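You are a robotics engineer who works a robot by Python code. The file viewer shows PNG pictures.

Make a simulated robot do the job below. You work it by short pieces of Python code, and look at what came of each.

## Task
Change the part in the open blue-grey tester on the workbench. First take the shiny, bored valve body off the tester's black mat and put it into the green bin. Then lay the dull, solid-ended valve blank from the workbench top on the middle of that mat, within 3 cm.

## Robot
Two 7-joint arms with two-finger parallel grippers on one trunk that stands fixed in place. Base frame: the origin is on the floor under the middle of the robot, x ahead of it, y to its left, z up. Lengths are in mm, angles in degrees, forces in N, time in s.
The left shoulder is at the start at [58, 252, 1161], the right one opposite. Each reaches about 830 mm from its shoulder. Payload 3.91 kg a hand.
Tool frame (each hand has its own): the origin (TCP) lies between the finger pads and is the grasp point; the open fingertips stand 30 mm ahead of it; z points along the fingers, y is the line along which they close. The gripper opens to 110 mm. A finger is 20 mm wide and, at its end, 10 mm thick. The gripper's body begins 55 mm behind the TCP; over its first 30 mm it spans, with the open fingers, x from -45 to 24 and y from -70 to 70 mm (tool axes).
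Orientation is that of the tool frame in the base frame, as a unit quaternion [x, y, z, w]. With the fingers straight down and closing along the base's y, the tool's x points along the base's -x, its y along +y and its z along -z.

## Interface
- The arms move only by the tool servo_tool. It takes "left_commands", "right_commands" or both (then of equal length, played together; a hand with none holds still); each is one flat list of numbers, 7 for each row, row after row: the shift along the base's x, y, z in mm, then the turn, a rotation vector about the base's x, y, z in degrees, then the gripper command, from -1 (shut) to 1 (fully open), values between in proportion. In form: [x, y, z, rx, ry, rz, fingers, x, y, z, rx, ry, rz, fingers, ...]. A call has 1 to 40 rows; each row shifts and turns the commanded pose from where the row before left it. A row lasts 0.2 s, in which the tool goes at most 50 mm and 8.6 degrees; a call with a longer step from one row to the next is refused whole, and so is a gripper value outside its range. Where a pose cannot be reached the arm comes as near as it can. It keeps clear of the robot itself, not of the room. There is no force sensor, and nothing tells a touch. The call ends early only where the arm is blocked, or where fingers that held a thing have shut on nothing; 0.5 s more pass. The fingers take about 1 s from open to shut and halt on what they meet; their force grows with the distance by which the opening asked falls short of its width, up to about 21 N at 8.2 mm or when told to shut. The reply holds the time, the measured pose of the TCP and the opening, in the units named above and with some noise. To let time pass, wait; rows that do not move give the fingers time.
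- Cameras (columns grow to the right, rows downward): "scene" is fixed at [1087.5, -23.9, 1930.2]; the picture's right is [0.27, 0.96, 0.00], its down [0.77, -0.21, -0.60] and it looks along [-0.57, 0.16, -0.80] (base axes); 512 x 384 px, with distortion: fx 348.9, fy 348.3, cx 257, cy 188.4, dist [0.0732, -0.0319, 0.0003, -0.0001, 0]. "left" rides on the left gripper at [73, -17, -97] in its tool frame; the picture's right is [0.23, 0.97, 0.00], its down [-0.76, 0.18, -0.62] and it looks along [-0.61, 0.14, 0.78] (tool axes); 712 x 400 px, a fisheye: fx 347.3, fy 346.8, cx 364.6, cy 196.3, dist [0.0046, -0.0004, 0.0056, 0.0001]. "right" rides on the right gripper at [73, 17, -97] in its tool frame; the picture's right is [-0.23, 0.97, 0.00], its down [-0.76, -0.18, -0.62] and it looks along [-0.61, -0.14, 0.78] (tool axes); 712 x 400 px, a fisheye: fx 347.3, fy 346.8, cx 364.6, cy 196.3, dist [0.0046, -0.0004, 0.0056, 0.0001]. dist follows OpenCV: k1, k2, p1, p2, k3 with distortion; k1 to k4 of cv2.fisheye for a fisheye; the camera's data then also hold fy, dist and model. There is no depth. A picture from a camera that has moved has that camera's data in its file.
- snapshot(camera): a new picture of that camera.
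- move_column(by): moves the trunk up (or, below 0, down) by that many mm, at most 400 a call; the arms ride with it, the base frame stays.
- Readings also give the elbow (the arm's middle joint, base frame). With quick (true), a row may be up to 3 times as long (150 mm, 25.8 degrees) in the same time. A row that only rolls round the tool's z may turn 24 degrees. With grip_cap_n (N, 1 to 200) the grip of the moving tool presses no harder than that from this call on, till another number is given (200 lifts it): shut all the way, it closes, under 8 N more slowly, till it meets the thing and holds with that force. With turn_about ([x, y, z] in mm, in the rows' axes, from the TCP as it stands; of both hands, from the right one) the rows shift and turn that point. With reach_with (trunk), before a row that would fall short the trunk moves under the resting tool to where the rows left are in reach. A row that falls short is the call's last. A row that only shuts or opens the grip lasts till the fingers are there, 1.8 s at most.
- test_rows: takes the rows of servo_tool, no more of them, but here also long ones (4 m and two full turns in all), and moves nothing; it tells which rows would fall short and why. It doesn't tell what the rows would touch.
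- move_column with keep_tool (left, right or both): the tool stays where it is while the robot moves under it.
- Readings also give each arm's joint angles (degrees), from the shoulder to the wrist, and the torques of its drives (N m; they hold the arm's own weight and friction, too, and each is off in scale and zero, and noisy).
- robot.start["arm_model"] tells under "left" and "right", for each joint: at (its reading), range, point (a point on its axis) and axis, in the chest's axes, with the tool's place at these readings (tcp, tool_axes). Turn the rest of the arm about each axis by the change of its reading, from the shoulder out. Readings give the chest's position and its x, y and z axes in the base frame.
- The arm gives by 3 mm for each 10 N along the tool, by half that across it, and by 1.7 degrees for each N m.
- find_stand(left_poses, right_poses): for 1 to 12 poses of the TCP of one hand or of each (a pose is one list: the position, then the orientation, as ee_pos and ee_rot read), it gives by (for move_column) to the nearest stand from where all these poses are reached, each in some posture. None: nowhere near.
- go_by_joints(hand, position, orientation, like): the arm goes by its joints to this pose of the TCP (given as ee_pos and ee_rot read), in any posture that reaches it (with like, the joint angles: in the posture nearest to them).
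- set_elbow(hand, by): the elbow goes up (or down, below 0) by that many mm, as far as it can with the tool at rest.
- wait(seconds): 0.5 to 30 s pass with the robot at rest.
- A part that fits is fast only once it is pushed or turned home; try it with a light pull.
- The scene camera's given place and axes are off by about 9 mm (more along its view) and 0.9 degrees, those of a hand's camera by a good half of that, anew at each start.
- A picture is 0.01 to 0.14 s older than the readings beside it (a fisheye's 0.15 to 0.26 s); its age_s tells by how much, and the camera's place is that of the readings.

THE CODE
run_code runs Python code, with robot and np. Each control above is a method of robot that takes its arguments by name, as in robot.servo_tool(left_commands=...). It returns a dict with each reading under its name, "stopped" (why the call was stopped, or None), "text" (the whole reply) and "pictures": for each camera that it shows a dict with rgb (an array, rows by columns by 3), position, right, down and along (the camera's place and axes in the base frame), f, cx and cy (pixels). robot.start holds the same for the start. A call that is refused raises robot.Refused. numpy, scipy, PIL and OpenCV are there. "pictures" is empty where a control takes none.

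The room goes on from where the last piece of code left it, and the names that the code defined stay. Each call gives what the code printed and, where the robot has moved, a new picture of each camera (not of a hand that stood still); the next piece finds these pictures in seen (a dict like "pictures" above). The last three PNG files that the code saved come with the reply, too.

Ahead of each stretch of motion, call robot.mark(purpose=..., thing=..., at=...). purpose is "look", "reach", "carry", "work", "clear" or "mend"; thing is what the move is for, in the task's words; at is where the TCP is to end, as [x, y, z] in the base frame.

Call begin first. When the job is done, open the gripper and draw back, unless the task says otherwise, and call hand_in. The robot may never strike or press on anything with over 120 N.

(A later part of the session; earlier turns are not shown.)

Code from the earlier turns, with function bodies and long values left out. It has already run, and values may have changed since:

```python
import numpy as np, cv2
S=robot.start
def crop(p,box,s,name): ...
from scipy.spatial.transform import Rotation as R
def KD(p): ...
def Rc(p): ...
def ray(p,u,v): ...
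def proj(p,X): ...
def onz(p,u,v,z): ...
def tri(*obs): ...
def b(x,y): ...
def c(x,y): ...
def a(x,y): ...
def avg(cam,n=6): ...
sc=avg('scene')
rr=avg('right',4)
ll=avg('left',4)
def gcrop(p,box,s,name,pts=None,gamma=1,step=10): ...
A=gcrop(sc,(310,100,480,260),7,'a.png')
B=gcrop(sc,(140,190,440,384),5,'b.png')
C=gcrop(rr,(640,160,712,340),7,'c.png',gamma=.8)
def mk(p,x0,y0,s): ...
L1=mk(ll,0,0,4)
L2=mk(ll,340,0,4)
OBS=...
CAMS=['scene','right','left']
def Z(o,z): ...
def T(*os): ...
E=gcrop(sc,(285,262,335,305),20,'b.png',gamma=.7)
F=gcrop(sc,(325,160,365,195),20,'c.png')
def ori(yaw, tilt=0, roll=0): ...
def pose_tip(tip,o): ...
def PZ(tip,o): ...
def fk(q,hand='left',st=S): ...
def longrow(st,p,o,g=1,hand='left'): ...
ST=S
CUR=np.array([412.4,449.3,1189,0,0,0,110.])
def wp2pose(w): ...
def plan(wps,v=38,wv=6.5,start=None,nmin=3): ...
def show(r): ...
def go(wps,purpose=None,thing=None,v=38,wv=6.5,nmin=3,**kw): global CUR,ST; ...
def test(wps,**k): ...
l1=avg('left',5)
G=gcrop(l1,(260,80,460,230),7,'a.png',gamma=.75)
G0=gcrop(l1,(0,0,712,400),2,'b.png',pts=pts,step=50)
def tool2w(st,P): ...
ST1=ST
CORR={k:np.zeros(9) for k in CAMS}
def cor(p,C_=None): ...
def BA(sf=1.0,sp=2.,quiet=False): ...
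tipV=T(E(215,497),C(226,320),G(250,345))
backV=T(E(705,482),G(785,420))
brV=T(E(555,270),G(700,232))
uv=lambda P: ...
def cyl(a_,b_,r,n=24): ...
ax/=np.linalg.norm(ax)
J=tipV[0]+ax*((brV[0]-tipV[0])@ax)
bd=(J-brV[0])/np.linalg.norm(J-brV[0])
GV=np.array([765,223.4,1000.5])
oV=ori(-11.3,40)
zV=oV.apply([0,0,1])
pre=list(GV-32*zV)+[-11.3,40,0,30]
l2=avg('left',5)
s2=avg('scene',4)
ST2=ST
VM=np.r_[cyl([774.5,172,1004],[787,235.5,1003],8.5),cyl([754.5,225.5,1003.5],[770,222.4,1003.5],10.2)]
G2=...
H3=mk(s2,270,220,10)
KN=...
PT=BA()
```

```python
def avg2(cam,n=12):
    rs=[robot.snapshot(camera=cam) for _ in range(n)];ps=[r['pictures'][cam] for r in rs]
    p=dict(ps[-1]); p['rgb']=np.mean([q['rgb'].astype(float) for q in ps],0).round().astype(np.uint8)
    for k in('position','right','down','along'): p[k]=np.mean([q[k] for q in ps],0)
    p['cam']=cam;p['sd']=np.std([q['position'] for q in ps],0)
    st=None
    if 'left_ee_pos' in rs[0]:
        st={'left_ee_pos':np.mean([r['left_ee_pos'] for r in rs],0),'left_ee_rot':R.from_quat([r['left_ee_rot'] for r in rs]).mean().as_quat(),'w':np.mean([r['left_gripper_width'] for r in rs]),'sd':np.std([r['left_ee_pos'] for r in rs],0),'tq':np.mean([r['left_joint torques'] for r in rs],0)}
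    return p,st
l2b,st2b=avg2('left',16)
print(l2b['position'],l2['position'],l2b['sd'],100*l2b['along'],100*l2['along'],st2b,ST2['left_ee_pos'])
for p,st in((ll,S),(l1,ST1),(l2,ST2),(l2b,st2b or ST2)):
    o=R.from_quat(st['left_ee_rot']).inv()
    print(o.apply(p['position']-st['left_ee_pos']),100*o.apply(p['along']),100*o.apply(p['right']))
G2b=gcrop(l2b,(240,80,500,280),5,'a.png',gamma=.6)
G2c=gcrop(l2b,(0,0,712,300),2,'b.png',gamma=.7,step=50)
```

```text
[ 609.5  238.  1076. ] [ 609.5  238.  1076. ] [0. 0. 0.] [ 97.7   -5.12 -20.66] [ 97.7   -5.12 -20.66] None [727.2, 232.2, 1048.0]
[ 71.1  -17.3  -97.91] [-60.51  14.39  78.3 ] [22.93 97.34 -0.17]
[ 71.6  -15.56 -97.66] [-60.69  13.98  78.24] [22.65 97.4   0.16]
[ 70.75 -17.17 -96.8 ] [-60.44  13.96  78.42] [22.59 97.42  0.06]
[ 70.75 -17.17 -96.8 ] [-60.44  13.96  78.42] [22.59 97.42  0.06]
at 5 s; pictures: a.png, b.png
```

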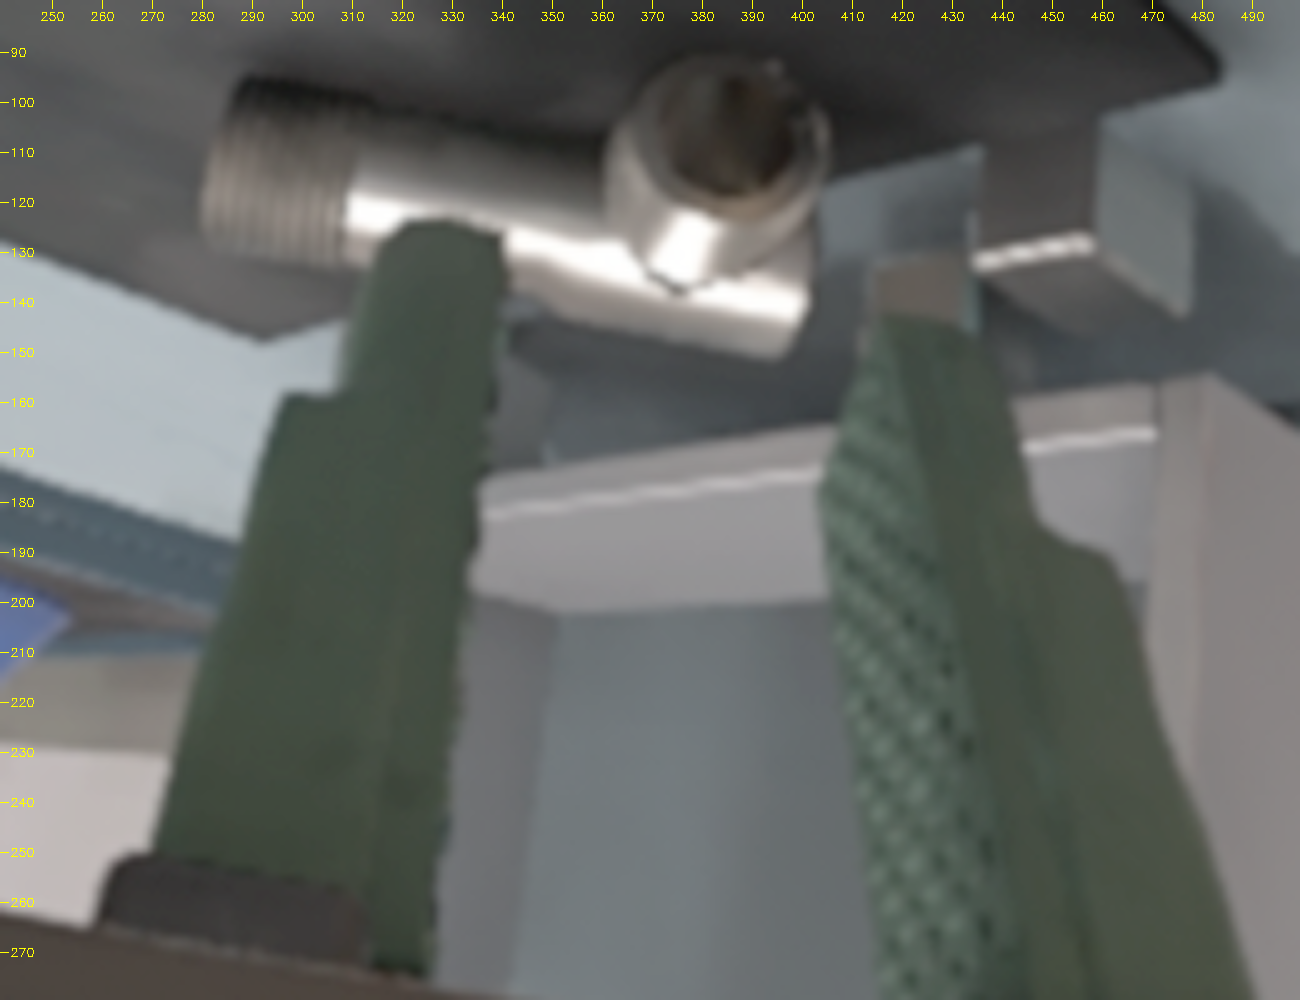

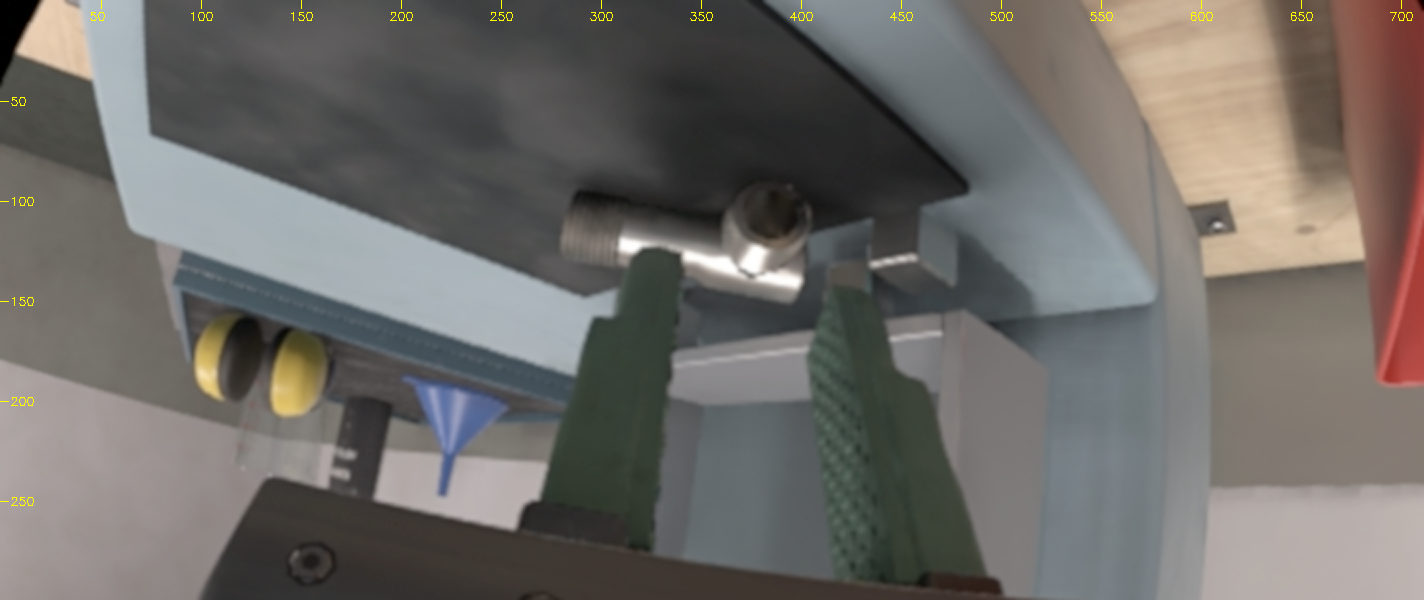

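```python
def rel():
    fR=T(H3(378,492),G2(505,235));fL=T(H3(470,488),G2(885,322));fL2=T(H3(475,513),G2(818,490))
    br=T(H3(427,560),G2(725,137))
    h=ori(-11.3,0).apply([-1,0,0]);y=ori(-11.3,0).apply([0,1,0]);Mh=np.array([h,y,[0,0,1]])
    tipc=(fR[0]+fL[0])/2+(fL2[0]-fL[0])/2
    print(fR,fL,fL2,br,'tip centre',tipc,'branch rel',Mh@(br[0]-tipc),'mBL rel',Mh@(T(H3(555,522),G2(1228,80))[0]-tipc))
rel()
keep=dict(CORR)
for k in CAMS: CORR[k]=np.zeros(9)
CORR['scene']=keep['scene'];rel()
print('left only, nominal:',T(G(700,232),G2(725,137)),T(G(1121,155),G2(1228,80)),T(G(247,664),G2(263,343)),T(G0(299,184),(l2,74.5,67),L1(310,857)))
CORR.update(keep)
print('left only, fit:',T(G(700,232),G2(725,137)),T(G(1121,155),G2(1228,80)),T(G(247,664),G2(263,343)),T(G0(299,184),(l2,74.5,67),L1(310,857)))
for t in(44,45,46,47,48,50):
    print(t,end=' ');test([[766.5,225.2,996.5,-11.3,t,0,30]],v=15)
```

```text
(array([ 739.3,  215.3, 1019.6]), [2.4, 2.4]) (array([ 744.9,  243.9, 1019.4]), [0.3, 0.3]) (array([ 756.5,  240.1, 1031. ]), [1.1, 1.1]) (array([755. , 229.1, 999.5]), [0.5, 0.5]) tip centre [ 747.9  227.7 1025.3] branch rel [  6.69   2.76 -25.8 ] mBL rel [ -8.15  45.38 -37.6 ]
(array([ 740.2,  217.3, 1020.8]), [0.1, 0.1]) (array([ 745.3,  246.3, 1021.1]), [3.1, 3.1]) (array([ 757.1,  242.3, 1033. ]), [3.8, 3.8]) (array([ 755.6,  231.4, 1000.9]), [2.1, 2.1]) tip centre [ 748.65  229.8  1026.9 ] branch rel [  6.5    2.93 -26.  ] mBL rel [ -8.85  45.55 -37.2 ]
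left only, nominal: (array([764.5, 231.9, 997.2]), [1.2, 1.2]) (array([754.3, 279.6, 988.3]), [1.7, 1.7]) (array([881.3, 156.8, 985.8]), [0.1, 0.1]) (array([746.4,  31.9, 988.1]), [3.2, 1.4, 2.2])
left only, fit: (array([759.1, 227.8, 997.3]), [0.7, 0.7]) (array([750.5, 274.2, 987.1]), [0.7, 0.7]) (array([876.5, 154.5, 984.2]), [0.1, 0.1]) (array([745.9,  28.5, 988.1]), [2.0, 0.9, 1.2])
44 5 every row is in reach
45 5 every row is in reach
46 5 every row is in reach
47 5 every row is in reach
48 5 every row is in reach
50 5 every row is in reach
at 5 s; pictures: scene
```

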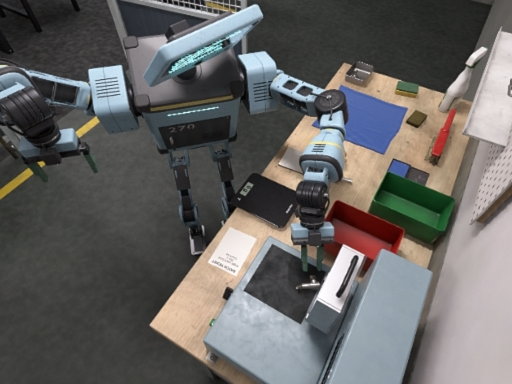

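```python
r=go([[765.0,225.4,996.4,-11.3,45,0,30]],'reach','shiny bored valve body',v=14,wv=3)
l3=avg('left',5);l3['cam']='left';s3=avg('scene',4);s3['cam']='scene';ST3=ST
G3=gcrop(l3,(240,80,500,280),5,'a.png',gamma=.6)
H4=gcrop(s3,(270,220,360,310),10,'b.png',gamma=.7)
```

```text
t 6.1 stopped None tip [767.21 225.05 997.5 ] err [ 2.21 -0.35  1.1 ] rot err [ 0.11 -0.05 -0.08] w 29.7
 q [-57.7, 146.7, 73.8, 70.8, 74.0, -41.8, 37.8] tq [29.32, -0.77, 5.32, -1.67, -0.58, 0.83, -0.02] elbow [348.6, 408.1, 1196.1] chest [39.4, -0.3, 1170.5]
at 6 s; pictures: scene, left, a.png, b.png
```

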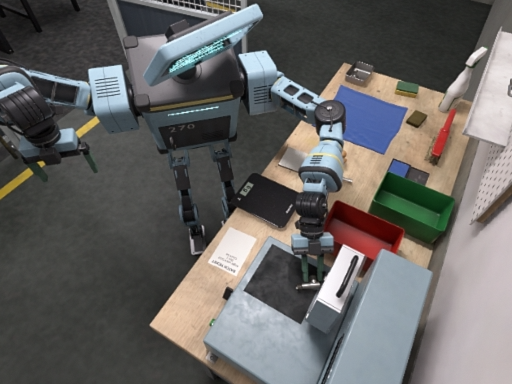

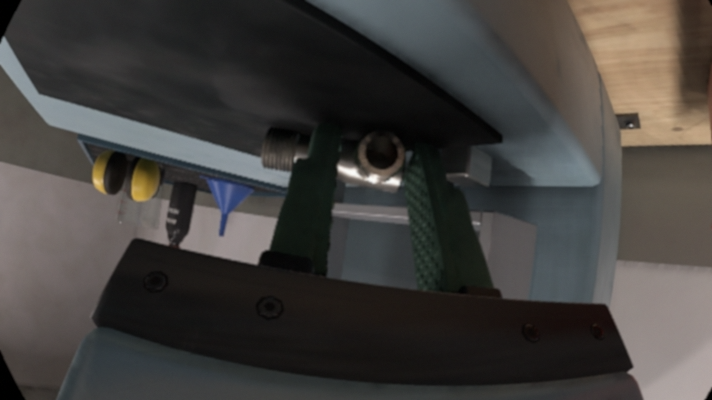

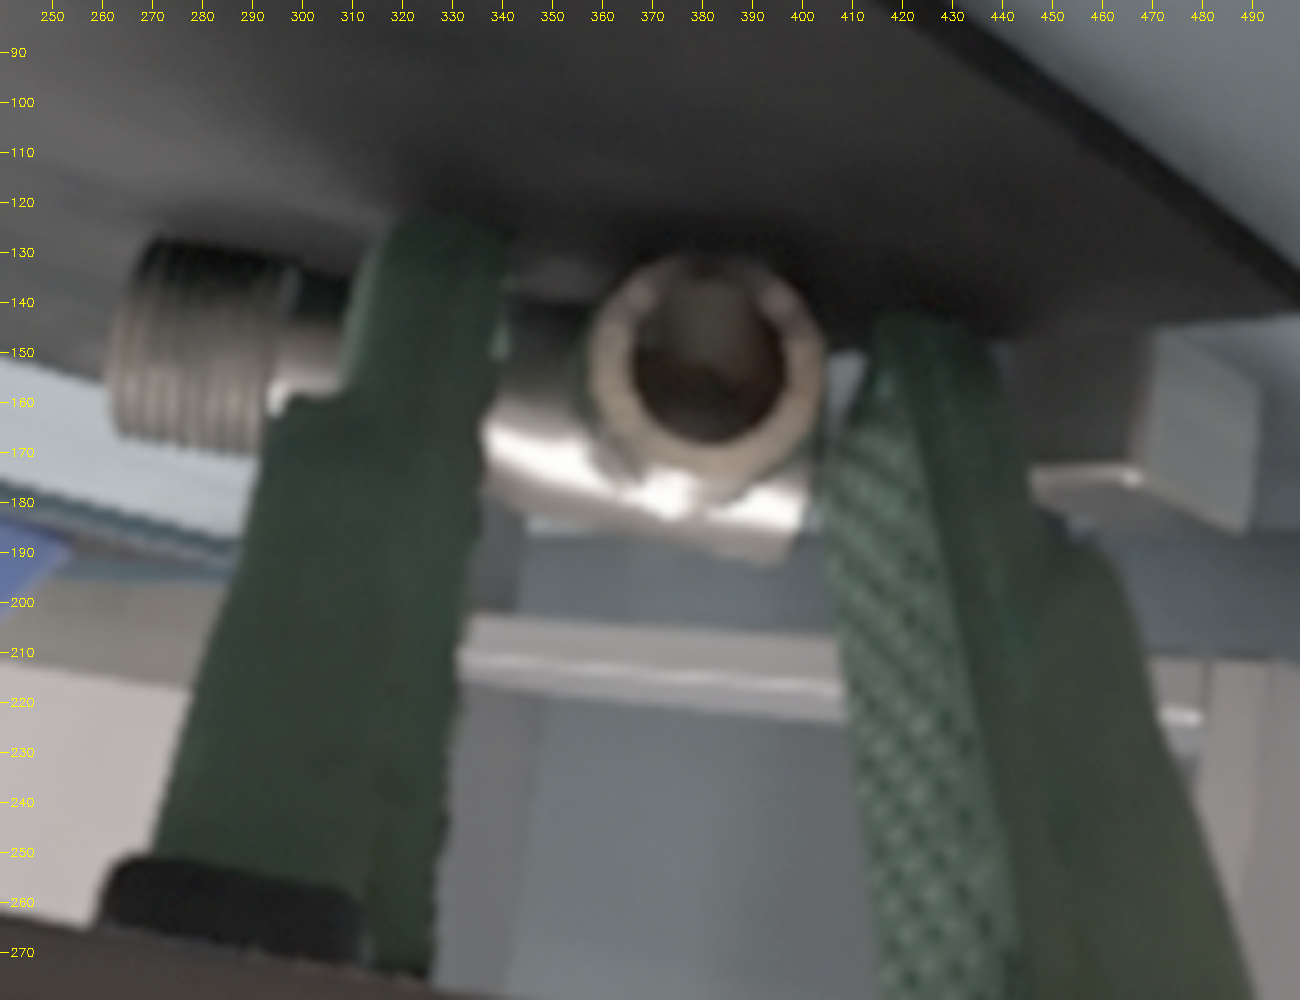

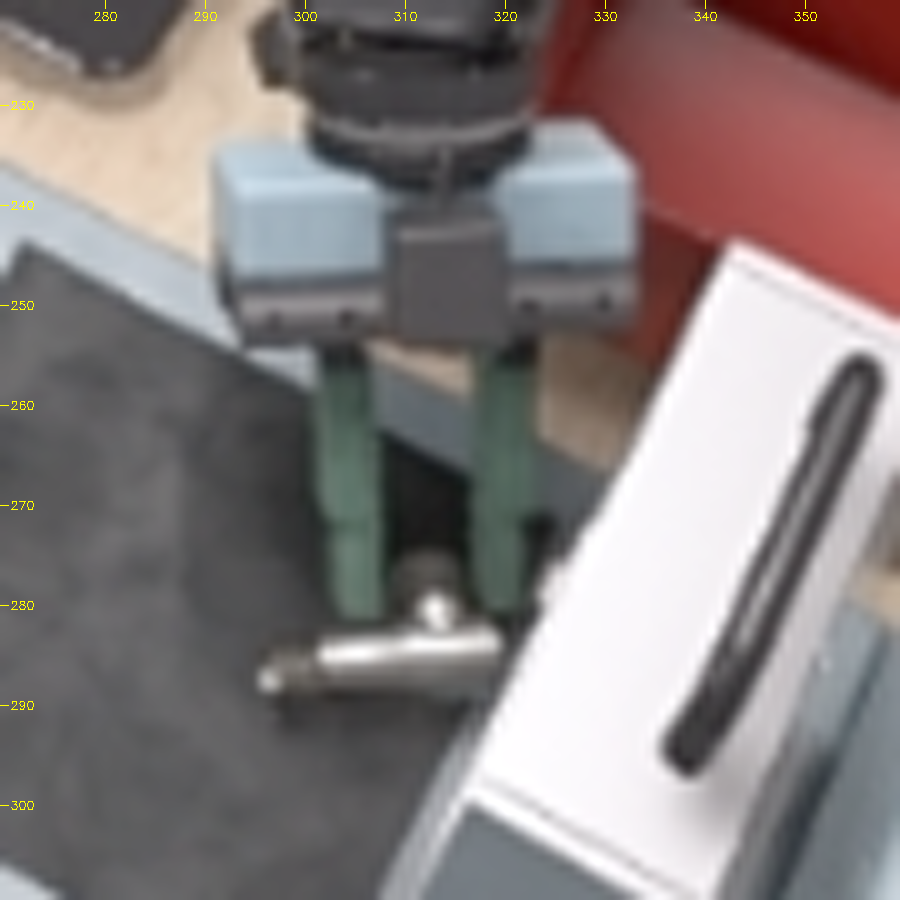

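```python
r=robot.servo_tool(left_commands=[0,0,0,0,0,0,-1]);CUR[6]=0;show(r)
if 14<r['left_gripper_width']<24:
    r=go([[728,231,1040,-11.3,44,0,0]],'carry','shiny bored valve body',v=20)
    l4=avg('left',5);l4['cam']='left';s4=avg('scene',4);s4['cam']='scene';ST4=ST
    G4=gcrop(l4,(240,80,500,280),5,'a.png',gamma=.6)
    H5=gcrop(s4,(270,200,360,290),10,'b.png',gamma=.7)
```

```text
t 6.6 stopped None tip [767.22 225.28 997.3 ] err [ 2.22 -0.12  0.9 ] rot err [ 0.07 -0.04  0.02] w 19.1
 q [-57.7, 146.7, 73.8, 70.8, 74.0, -41.8, 37.9] tq [29.15, -0.46, 5.06, -1.26, -0.34, 0.98, -0.01] elbow [349.9, 412.3, 1194.2] chest [39.5, -0.2, 1170.4]
t 8.0 stopped None tip [ 729.24  231.68 1040.75] err [1.24 0.68 0.75] rot err [-0.2  -0.03 -0.17] w 18.7
 q [-51.3, 140.9, 73.5, 81.8, 75.0, -47.5, 41.0] tq [28.49, 0.68, 5.78, -2.11, -0.64, 0.98, 0.03] elbow [327.3, 438.7, 1225.4] chest [39.6, -0.3, 1170.4]
at 8 s; pictures: scene, left, a.png, b.png
```

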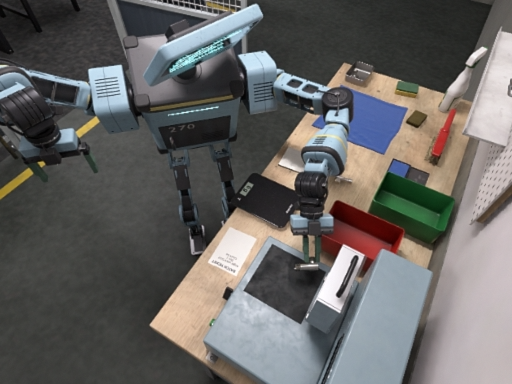

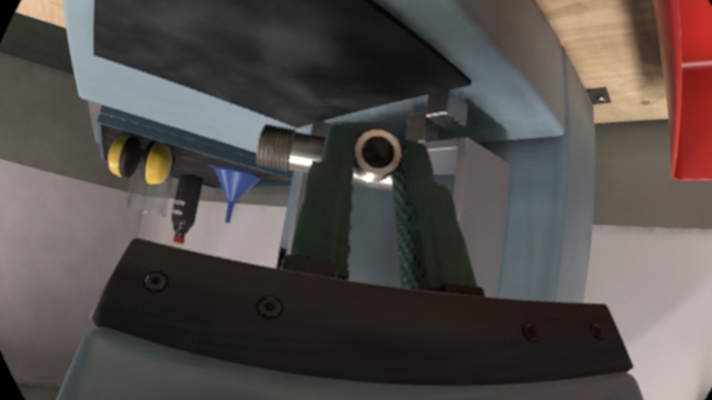

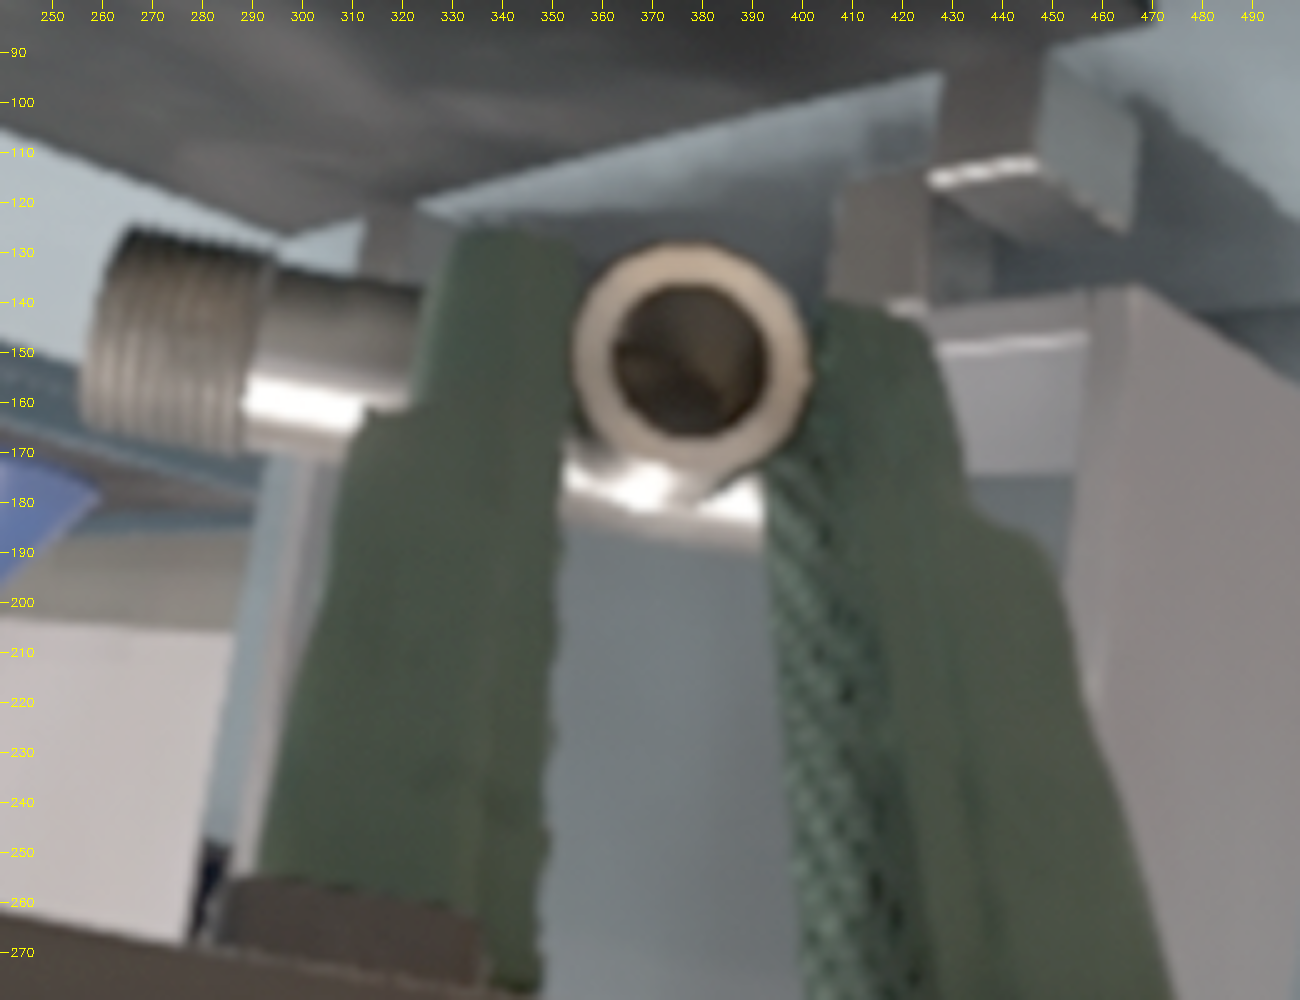

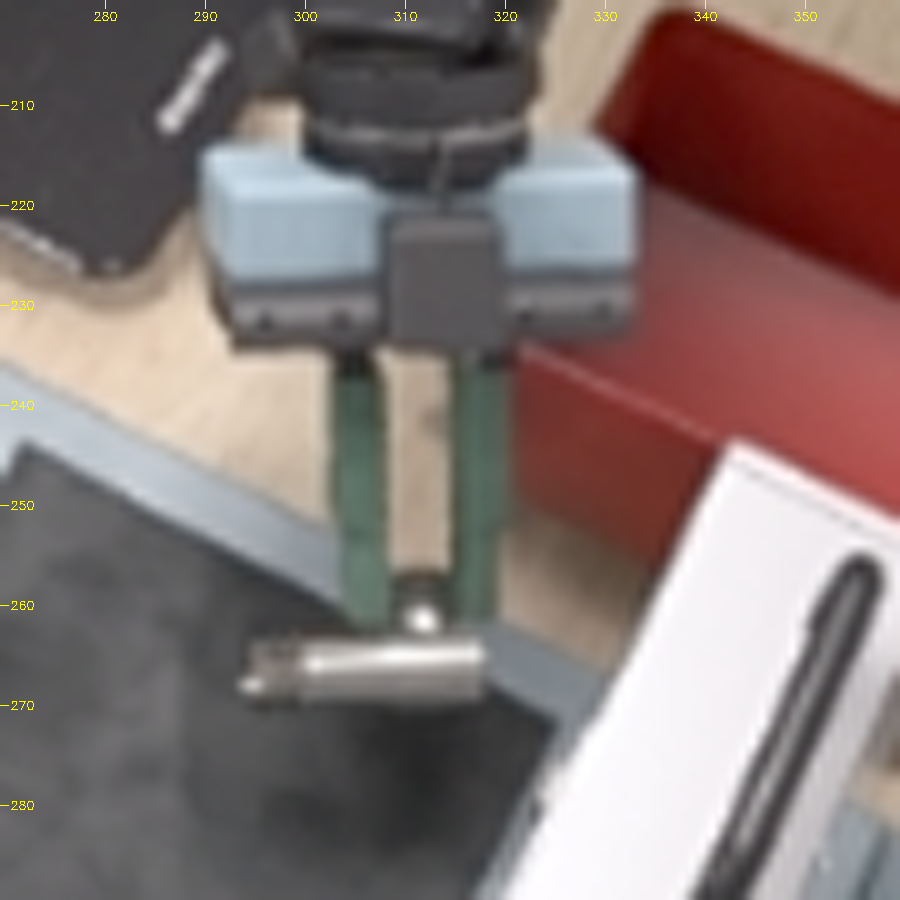

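```python
def testlong(wps,start=None):
    W=[CUR if start is None else start]+[np.array(w,float) for w in wps];rows=[]
    for a_,b_ in zip(W[:-1],W[1:]):
        (p0,o0),(p1,o1)=wp2pose(a_),wp2pose(b_)
        rows+=list(p1-p0)+list((o1*o0.inv()).as_rotvec(degrees=True))+[np.clip(b_[6]/55-1,-1,1)]
    return robot.test_rows(left_commands=[float(x) for x in rows])['text']
toBin=[[655,275,1072,-6,36,0,0],[570,450,1075,20,22,0,0],[548,605,1050,43,13,0,0],[554,626,990,45,12,0,0]]
inBin=[[554,626,923,45,12,0,0]]
print(testlong(toBin+inBin))
for tb in(25,30,35,40,45):
  for yw in(-10,-30):
    rest=[[545,617,1040,45,14,0,45],[430,540,1040,50,tb,0,50],[392,505,908,50,tb,0,50],[420,480,1040,40,tb,0,0],[700,170,1060,yw,tb,0,0],[745,152,995,yw,tb,0,0]]
    print(tb,yw,testlong(toBin+inBin+rest)[:190])
```

```text
every row is in reach
25 -10 every row is in reach
25 -30 every row is in reach
30 -10 left hand would fall short: row 10, 11 (row 10: joint 2 at its end (1 is at the shoulder); short by 25.0 mm and 3.0 degrees; another posture of the arm reaches the last pose; with reach_with
30 -30 left hand would fall short: row 10, 11 (row 10: joint 2 at its end (1 is at the shoulder); short by 12.0 mm and 2.0 degrees; another posture of the arm reaches the last pose; with reach_with
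35 -10 left hand would fall short: row 10, 11 (row 10: joint 2 at its end (1 is at the shoulder); short by 10.0 mm and 1.0 degrees; another posture of the arm reaches the last pose; with reach_with
35 -30 every row is in reach
40 -10 every row is in reach
40 -30 every row is in reach
45 -10 every row is in reach
45 -30 every row is in reach
at 8 s; pictures: scene
```

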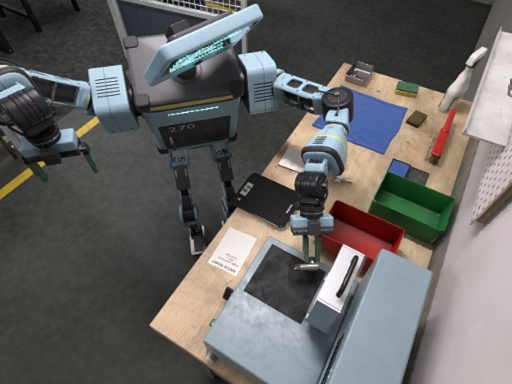

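```python
toBin=[[655,275,1072,-6,36,0,0],[570,450,1075,20,22,0,0],[550,595,1055,42,13,0,0],[554,626,1005,45,12,0,0]]
test(toBin)
r=go(toBin,'carry','shiny bored valve body')
l5=avg('left',5);l5['cam']='left';s5=avg('scene',4);s5['cam']='scene';ST5=ST
g4=PT['g2']+PT['g3']-PT['g1']
G5=gcrop(l5,(0,0,712,400),2,'a.png',gamma=.7,step=50,pts=proj(cor(l5),[PT['g1'],PT['g2'],PT['g3'],g4,PT['ink1']]))
H6=gcrop(s5,(320,100,480,260),6,'b.png',gamma=.8)
```

```text
15 every row is in reach
t 11.4 stopped None tip [ 556.77  627.91 1005.05] err [2.77 1.91 0.05] rot err [-0.05  0.04  0.29] w 18.7
 q [-44.1, 115.9, 66.1, 60.9, 92.4, -81.5, 40.6] tq [21.1, 4.37, 4.68, -1.52, -0.13, 0.56, -0.04] elbow [220.2, 538.8, 1214.7] chest [39.9, -0.3, 1169.8]
at 11 s; pictures: scene, left, a.png, b.png
```

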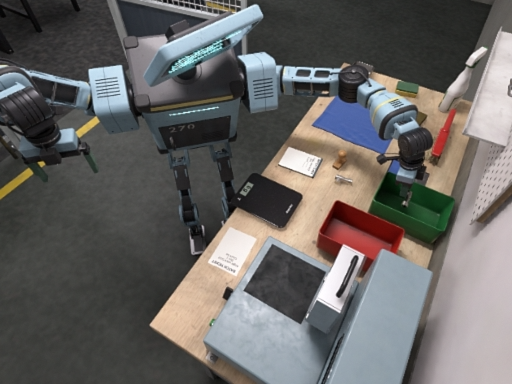

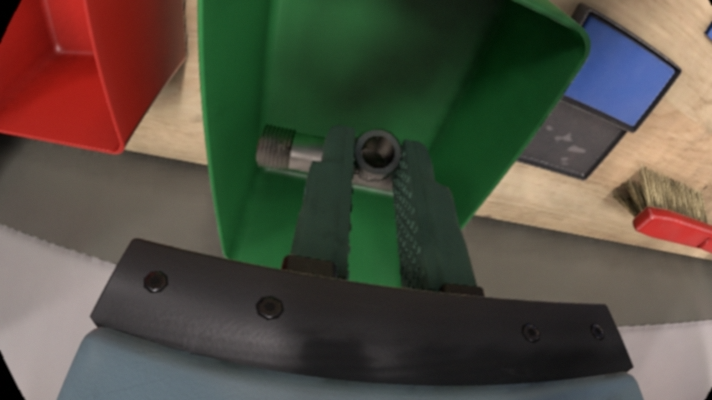

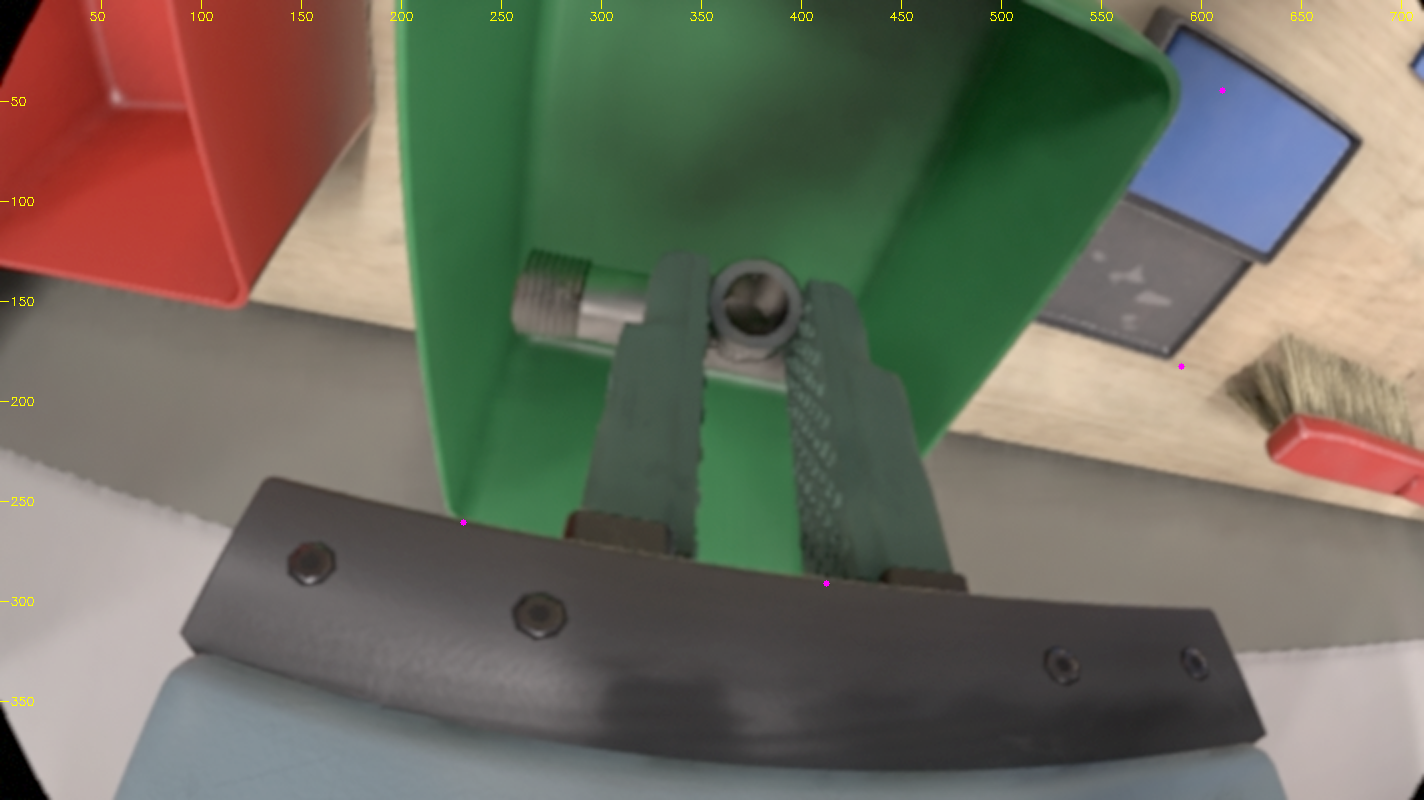

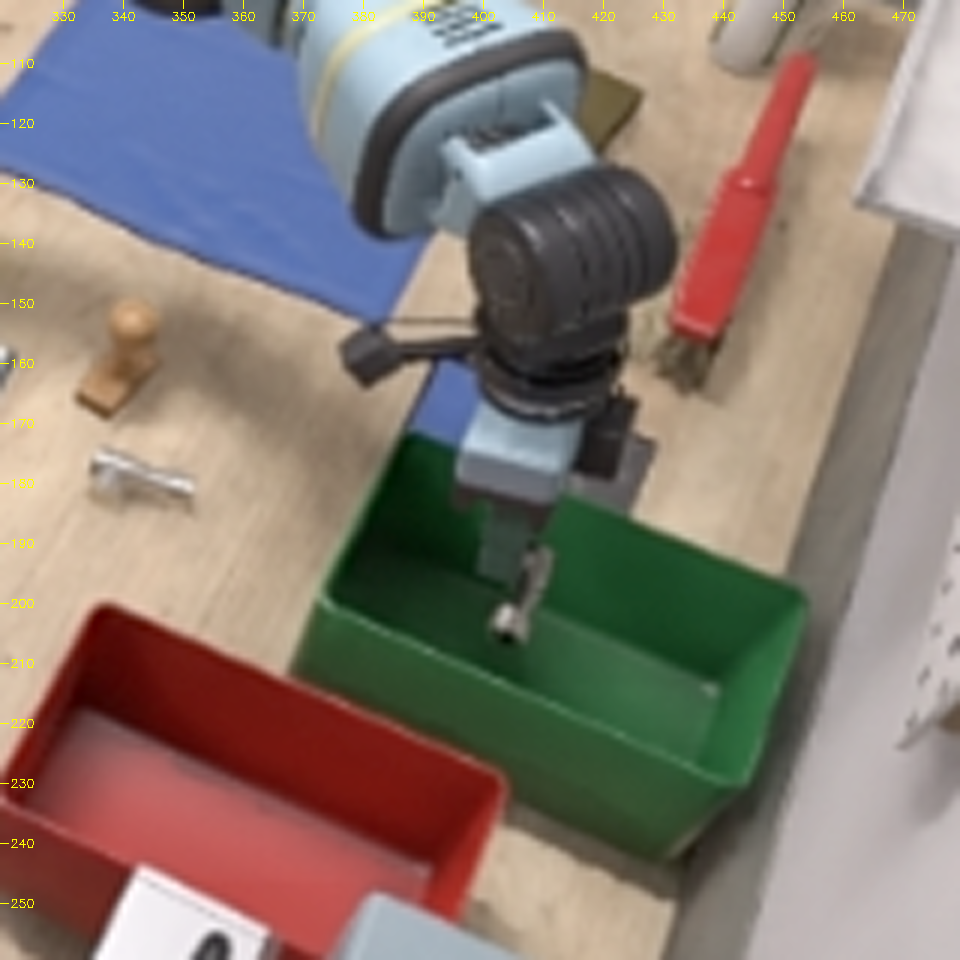

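```python
OBS['ink1'].append(G5(1171,359));OBS['ink2'].append(G5(1363,141));OBS['g2'].append(G5(1176,80))
OBS['mBL'].append((l3,502.5,141.5));OBS['vbr'].append(G3(708,367))
PT=BA()
zr=np.mean([PT[k][2] for k in('g1','g2','g3')])
for o in(G5(396,20),G5(402,200),G5(420,380),G5(1130,190),G5(1030,325),G5(935,445),G5(1080,25)): print('rim',uv(Z(o,zr)))
print('tip',uv(tool2w(ST5,[0,0,30])))
print('floor far edge R end',T(L2(468,940),G5(527,338)),'red floor corner',T(L1(1297,968),G0(1343,97)),T(G5(116,98),G0(1343,97)),T(G5(116,98),A(565,1018)))
for o in(G5(545,10),G5(530,230),G5(985,40),G5(870,280)): print('floor',uv(Z(o,PT['t1'][2]+3)))
```

```text
scene [  1.54  -5.   -11.5   -0.38  -0.25  -0.73  -1.93   1.44   2.23]
right [-2.46 -0.56 -7.04  0.24 -0.17 -0.03 -1.19  1.97  1.41]
left [-4.14 -2.28  4.14  0.41 -0.06 -0.57 -1.03 -0.98 -0.37]
table,mat [900.31 987.26] sd [1.04 0.53] cost 86.28849635752685
t1 [661.05  20.83 900.24] [0.3, 0.0, 0.2]
t2 [591.26 -59.82 900.78] [0.2, 0.6, 0.6]
t3 [547.55 117.83 899.96] [0.5, 0.1, 0.3]
t4 [479.15  37.55 900.69] [0.2, 0.5, 0.4]
corner [ 742.87 -254.02  900.44] [0.8, 1.4, 1.4]
mFL [622.41 147.61 987.1 ] [0.3, 0.8, 0.8]
mFR [746.    27.38 987.53] [1.0, 1.3, 0.4, 2.4, 1.1]
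mBR [871.46 155.27 987.17] [0.4, 0.8, 0.7, 1.1]
mBL [750.64 273.92 987.23] [0.4, 0.7, 1.4, 2.1, 1.3]
cloth [299.74 718.98 893.26] [0.1, 0.0]
ink1 [438.88 840.11 894.83] [0.8, 0.6, 0.4]
ink2 [336.67 736.39 902.55] [0.9, 0.2, 0.1]
knot1 [259.36 840.39 900.12] [1.0, 0.3]
knot2 [490.69 372.4  900.12] [0.6, 0.2]
knot3 [676.68 -12.84 900.1 ] [0.1, 0.2, 0.3]
lidTR [ 876.06  168.33 1186.04] [0.4, 0.4]
g1 [554.08 519.03 996.72] [0.5, 0.2]
g2 [455.45 626.99 985.99] [1.9, 2.3, 0.9]
g3 [714.81 675.13 993.1 ] [0.4, 0.2]
lidBR [ 871.29  166.13 1016.23] [0.7, 0.8, 0.2]
lhingeL [771.47 260.39 999.12] [0.5, 1.9, 0.3, 1.1]
lhingeR [857.56 176.   999.33] [0.3, 0.1, 0.1]
vbr [758.16 227.88 998.14] [0.7, 1.9, 1.6, 0.4]
[[-0.3, -1.6], [-0.9, -1.6], [1.3, -1.7], [0.9, -1.4], [-0.0, -0.4], [-0.7, -0.7], [-1.0, 0.9], [-3.6, 0.4], [-1.4, -3.5], [0.4, -1.0], [-0.1, -1.2], [4.0, 1.6], [0.0, 0.1]]
rim [793.79 -30.55 991.9 ]
rim [837.49 -31.4  991.9 ]
rim [902.47 -33.3  991.9 ]
rim [790.89 121.55 991.9 ]
rim [834.45 120.14 991.9 ]
rim [886.99 119.08 991.9 ]
rim [763.03  91.71 991.9 ]
tip [ 837.68   50.3  1005.05]
floor far edge R end (array([639.7, 633. , 971. ]), [1.1, 1.1]) red floor corner (array([ 650.4,  447.2, 1005.6]), [8.9, 8.9]) (array([667.9, 486.4, 971.2]), [11.7, 11.7]) (array([704.2, 495.5, 965.7]), [14.2, 14.2])
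floor [822.22 -22.91 903.2 ]
floor [912.44 -22.06 903.2 ]
floor [795.7  111.65 903.2 ]
floor [901.55 111.86 903.2 ]
at 11 s; pictures: none, as the robot has not moved
```

```python
for z in(895,903,911):
    print(z,'scene',uv(Z(A(903,803),z)),uv(Z(A(885,880),z)),'l5',uv(Z(G5(560,346),z)),uv(Z(G5(750,381),z)),'l0',uv(Z(L2(540,912),z)),'outer foot',uv(Z(A(850,1000),z-3)))
for z in(990,996,1002): print(z,[uv(Z(o,z))[:2] for o in(A(443,700),A(545,502),A(936,917),A(1015,692))],uv(Z(G5(402,200),z))[1],uv(Z(G5(1030,325),z))[1],uv(Z(G5(1080,20),z))[0])
```

```text
895 scene [977.78 111.3  895.  ] [980.96  60.6  895.  ] l5 [984.85  -7.64 895.  ] [983.29  83.86 895.  ] l0 [981.67  15.49 895.  ] outer foot [983.36 -13.65 892.  ]
903 scene [976.01 104.44 903.  ] [979.19  54.16 903.  ] l5 [975.87  -6.29 903.  ] [974.38  81.88 903.  ] l0 [973.32  16.33 903.  ] outer foot [981.6  -19.52 900.  ]
911 scene [974.38  97.58 911.  ] [977.5   47.66 911.  ] l5 [966.89  -4.95 911.  ] [965.47  79.76 911.  ] l0 [964.98  17.18 911.  ] outer foot [979.83 -25.38 908.  ]
990 [array([757.59, -20.79]), array([760.7 , 123.74]), array([984.07, -24.39]), array([987.47, 120.14])] -32.38518000000005 121.62119999999999 762.46593
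996 [array([757.59, -25.6 ]), array([760.63, 118.01]), array([982.66, -29.2 ]), array([985.98, 114.41])] -29.415360000000014 117.02505 761.5467
1002 [array([757.59, -30.41]), array([760.56, 112.29]), array([981.24, -34.01]), array([984.5 , 108.68])] -26.374830000000046 112.35818999999998 760.5567599999998
at 11 s; pictures: none, as the robot has not moved
```

```python
r=go([[554.5,625.5,921.5,45,12,0,0]],'carry','shiny bored valve body',v=22)
l6=avg('left',3)
robot.mark(purpose='clear',thing='shiny bored valve body',at=[float(x) for x in wp2pose(CUR)[0]])
if not r['stopped']:
    r=robot.servo_tool(left_commands=[0,0,0,0,0,0,44/55-1]);CUR[6]=44;show(r)
gcrop(l6,(0,0,712,400),1,'a.png',gamma=.7,step=50)
```

```text
t 12.8 stopped None tip [555.31 627.17 922.87] err [0.81 1.67 1.37] rot err [ 0.13  0.   -0.06] w 18.7
 q [-52.1, 115.5, 63.0, 62.4, 93.9, -70.7, 42.6] tq [22.0, 1.8, 4.58, -1.64, -0.35, 0.54, 0.03] elbow [223.9, 540.5, 1187.6] chest [39.8, -0.2, 1169.8]
t 13.6 stopped None tip [555.31 627.27 922.87] err [0.81 1.77 1.37] rot err [ 0.13  0.   -0.06] w 43.9
 q [-52.1, 115.5, 63.0, 62.4, 93.9, -70.6, 42.6] tq [21.03, 2.09, 4.45, -1.64, -0.23, 0.4, -0.01] elbow [223.9, 540.5, 1187.6] chest [39.7, -0.3, 1169.8]
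at 14 s; pictures: scene, left, a.png
```

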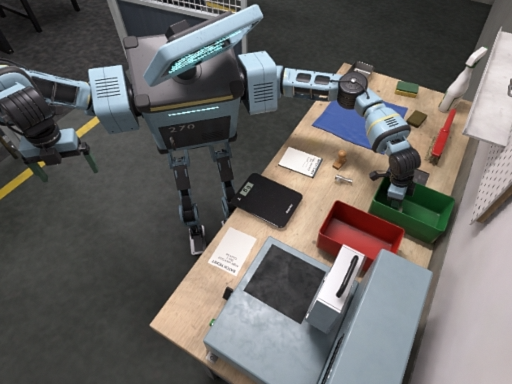

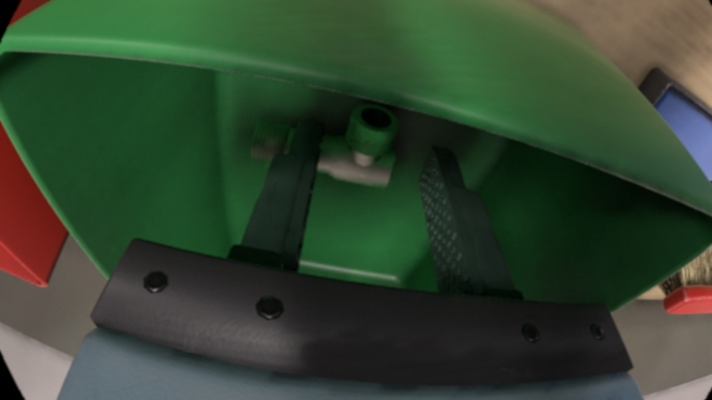

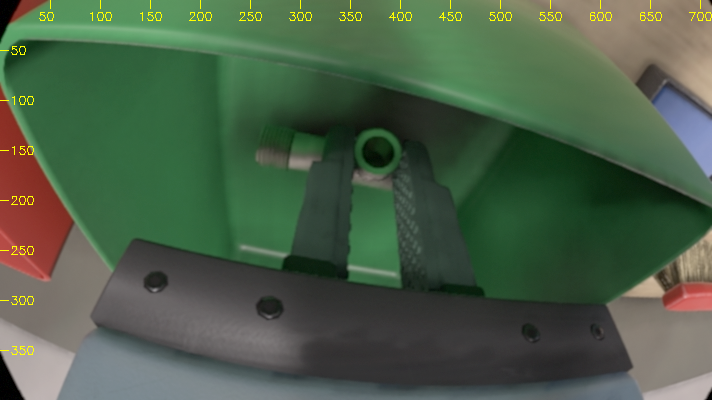

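```python
zt=900.3
bt=Z(F(548,428),zt+10.5);bb=Z(F(212,335),zt+10.5)
print('scene tip',bt,'back',bb,'l0 tip',Z(L2(378,166),zt+10.5),'l0 junc',Z(L2(283,30),zt+10.5),'l0 branch',Z(L2(208,80),zt+10.5),'collar',Z(L2(352,125),zt+10.5))
d=bt-bb;print(np.degrees(np.arctan2(d[1],d[0])),np.linalg.norm(d))
d=Z(L2(378,166),zt+10.5)-Z(L2(272,5),zt+10.5);print(np.degrees(np.arctan2(d[1],d[0])))
print('stamp',Z(A(195,487),zt),Z(A(160,465),zt),Z(A(255,430),zt),[Z(A(226,372),zt+h) for h in(50,60,70)])
for tb in(22,25,28,30,35):
    up=[[548,619,1035,45,13,0,44],[440,548,1040,50,tb-5,0,46],[395,510,965,52,tb,0,46]]
    dn=[[396,511,908,52,tb,0,40]]
    for lift in([[400,490,1000,45,tb,0,0],[520,330,1060,20,tb,0,0]],[[385,485,1040,45,tb,0,0],[520,330,1065,20,tb,0,0]]):
      for yw in(-10,-30):
        print(tb,yw,testlong(up+dn+lift+[[715,165,1050,yw,tb,0,0],[750,150,995,yw,tb,0,0]])[:130])
```

```text
scene tip [406.6 528.5 910.8] back [369.4 475.8 910.8] l0 tip [406.8 525.3 910.8] l0 junc [375.5 487.  910.8] l0 branch [395.6 470.6 910.8] collar [397.1 514.1 910.8]
54.782407031807246 64.50682134472294
49.105773605709004
stamp [330.7 503.3 900.3] [310.5 490.5 900.3] [299.7 552.7 900.3] [array([293.8, 526.6, 950.3]), array([301.8, 521.1, 960.3]), array([309.9, 515.5, 970.3])]
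22 -10 every row is in reach
22 -30 every row is in reach
22 -10 left hand would fall short: row 7, 8 (row 7: joint 2 at its end (1 is at the shoulder); short by 68.0 mm and 8.0 degrees; another 
22 -30 left hand would fall short: row 7, 8 (row 7: joint 2 at its end (1 is at the shoulder); short by 57.0 mm and 11.0 degrees; another
25 -10 every row is in reach
25 -30 every row is in reach
25 -10 left hand would fall short: row 7, 8 (row 7: joint 2 at its end (1 is at the shoulder); short by 58.0 mm and 7.0 degrees; another 
25 -30 left hand would fall short: row 7, 8 (row 7: joint 2 at its end (1 is at the shoulder); short by 46.0 mm and 9.0 degrees; another 
28 -10 every row is in reach
28 -30 every row is in reach
28 -10 left hand would fall short: row 7, 8 (row 7: joint 2 at its end (1 is at the shoulder); short by 49.0 mm and 6.0 degrees; another 
28 -30 left hand would fall short: row 7, 8 (row 7: joint 2 at its end (1 is at the shoulder); short by 33.0 mm and 6.0 degrees; another 
30 -10 left hand would fall short: row 7, 8 (row 7: joint 2 at its end (1 is at the shoulder); short by 41.0 mm and 5.0 degrees; another 
30 -30 left hand would fall short: row 7, 8 (row 7: joint 2 at its end (1 is at the shoulder); short by 26.0 mm and 5.0 degrees; another 
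30 -10 left hand would fall short: row 7, 8 (row 7: joint 2 at its end (1 is at the shoulder); short by 41.0 mm and 5.0 degrees; another 
30 -30 left hand would fall short: row 7, 8 (row 7: joint 2 at its end (1 is at the shoulder); short by 26.0 mm and 5.0 degrees; another 
35 -10 every row is in reach
35 -30 every row is in reach
35 -10 left hand would fall short: row 7, 8 (row 7: joint 2 at its end (1 is at the shoulder); short by 25.0 mm and 3.0 degrees; another 
35 -30 left hand would fall short: row 7, 8 (row 7: joint 2 at its end (1 is at the shoulder); short by 8.0 mm and 2.0 degrees; another p
at 14 s; pictures: scene
```

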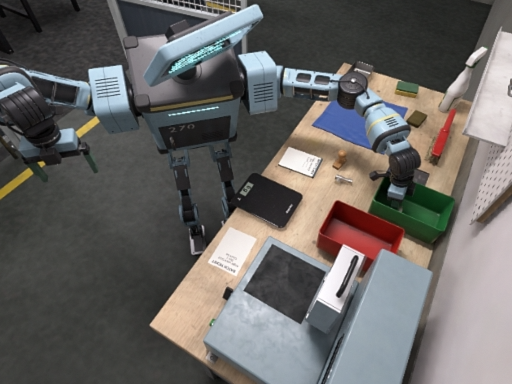

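```python
TB=26
GB=np.array([392.6,508.8,907.5]);zB=ori(52,TB).apply([0,0,1])
path=[[549,620,1005,45,12,0,44],[520,597,1040,46,14,0,44],[430,535,1036,50,20,0,44],[385,497,1000,52,24,0,44],list(GB-45*zB)+[52,TB,0,44]]
rows,Q=plan(path,v=32);print(np.array([uv(q) for q in Q]))
print(testlong(path+[list(GB)+[52,TB,0,40],[400,490,1000,45,TB,0,0],[520,330,1060,20,TB,0,0],[715,165,1050,-10,TB,0,0],[750,150,995,-10,TB,0,0]]))
r=go(path,'reach','dull solid-ended valve blank',v=32)
l7=avg('left',5);l7['cam']='left';s7=avg('scene',4);s7['cam']='scene';ST7=ST
G7=gcrop(l7,(240,0,500,200),5,'a.png',gamma=.9,pts=proj(cor(l7),[bt,bb]))
H7=gcrop(s7,(290,100,460,260),6,'b.png',gamma=.8)
```

```text
[[ 834.38   50.2   921.5 ]
 [ 834.3    50.2   930.71]
 [ 833.39   50.19  953.88]
 [ 830.24   50.17  984.79]
 [ 824.19   50.36 1011.55]
 [ 800.55   53.02 1036.69]
 [ 773.47   57.14 1039.89]
 [ 742.97   63.17 1039.19]
 [ 711.17   69.54 1037.87]
 [ 681.48   74.36 1035.92]
 [ 649.95   77.33 1025.15]
 [ 625.88   79.02 1004.96]
 [ 619.77   79.57  979.63]
 [ 617.96   79.75  957.12]
 [ 617.8    79.76  947.95]]
every row is in reach
t 16.8 stopped None tip [381.67 493.23 947.52] err [ 1.21 -0.03 -0.42] rot err [0.02 0.14 0.37] w 43.9
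 q [-29.6, 85.2, 52.4, 132.6, 60.9, -91.1, 90.6] tq [9.58, 5.1, 4.86, 1.31, -0.6, 0.19, -0.05] elbow [66.4, 585.8, 1143.8] chest [39.8, -0.3, 1169.8]
at 17 s; pictures: scene, left, a.png, b.png
```

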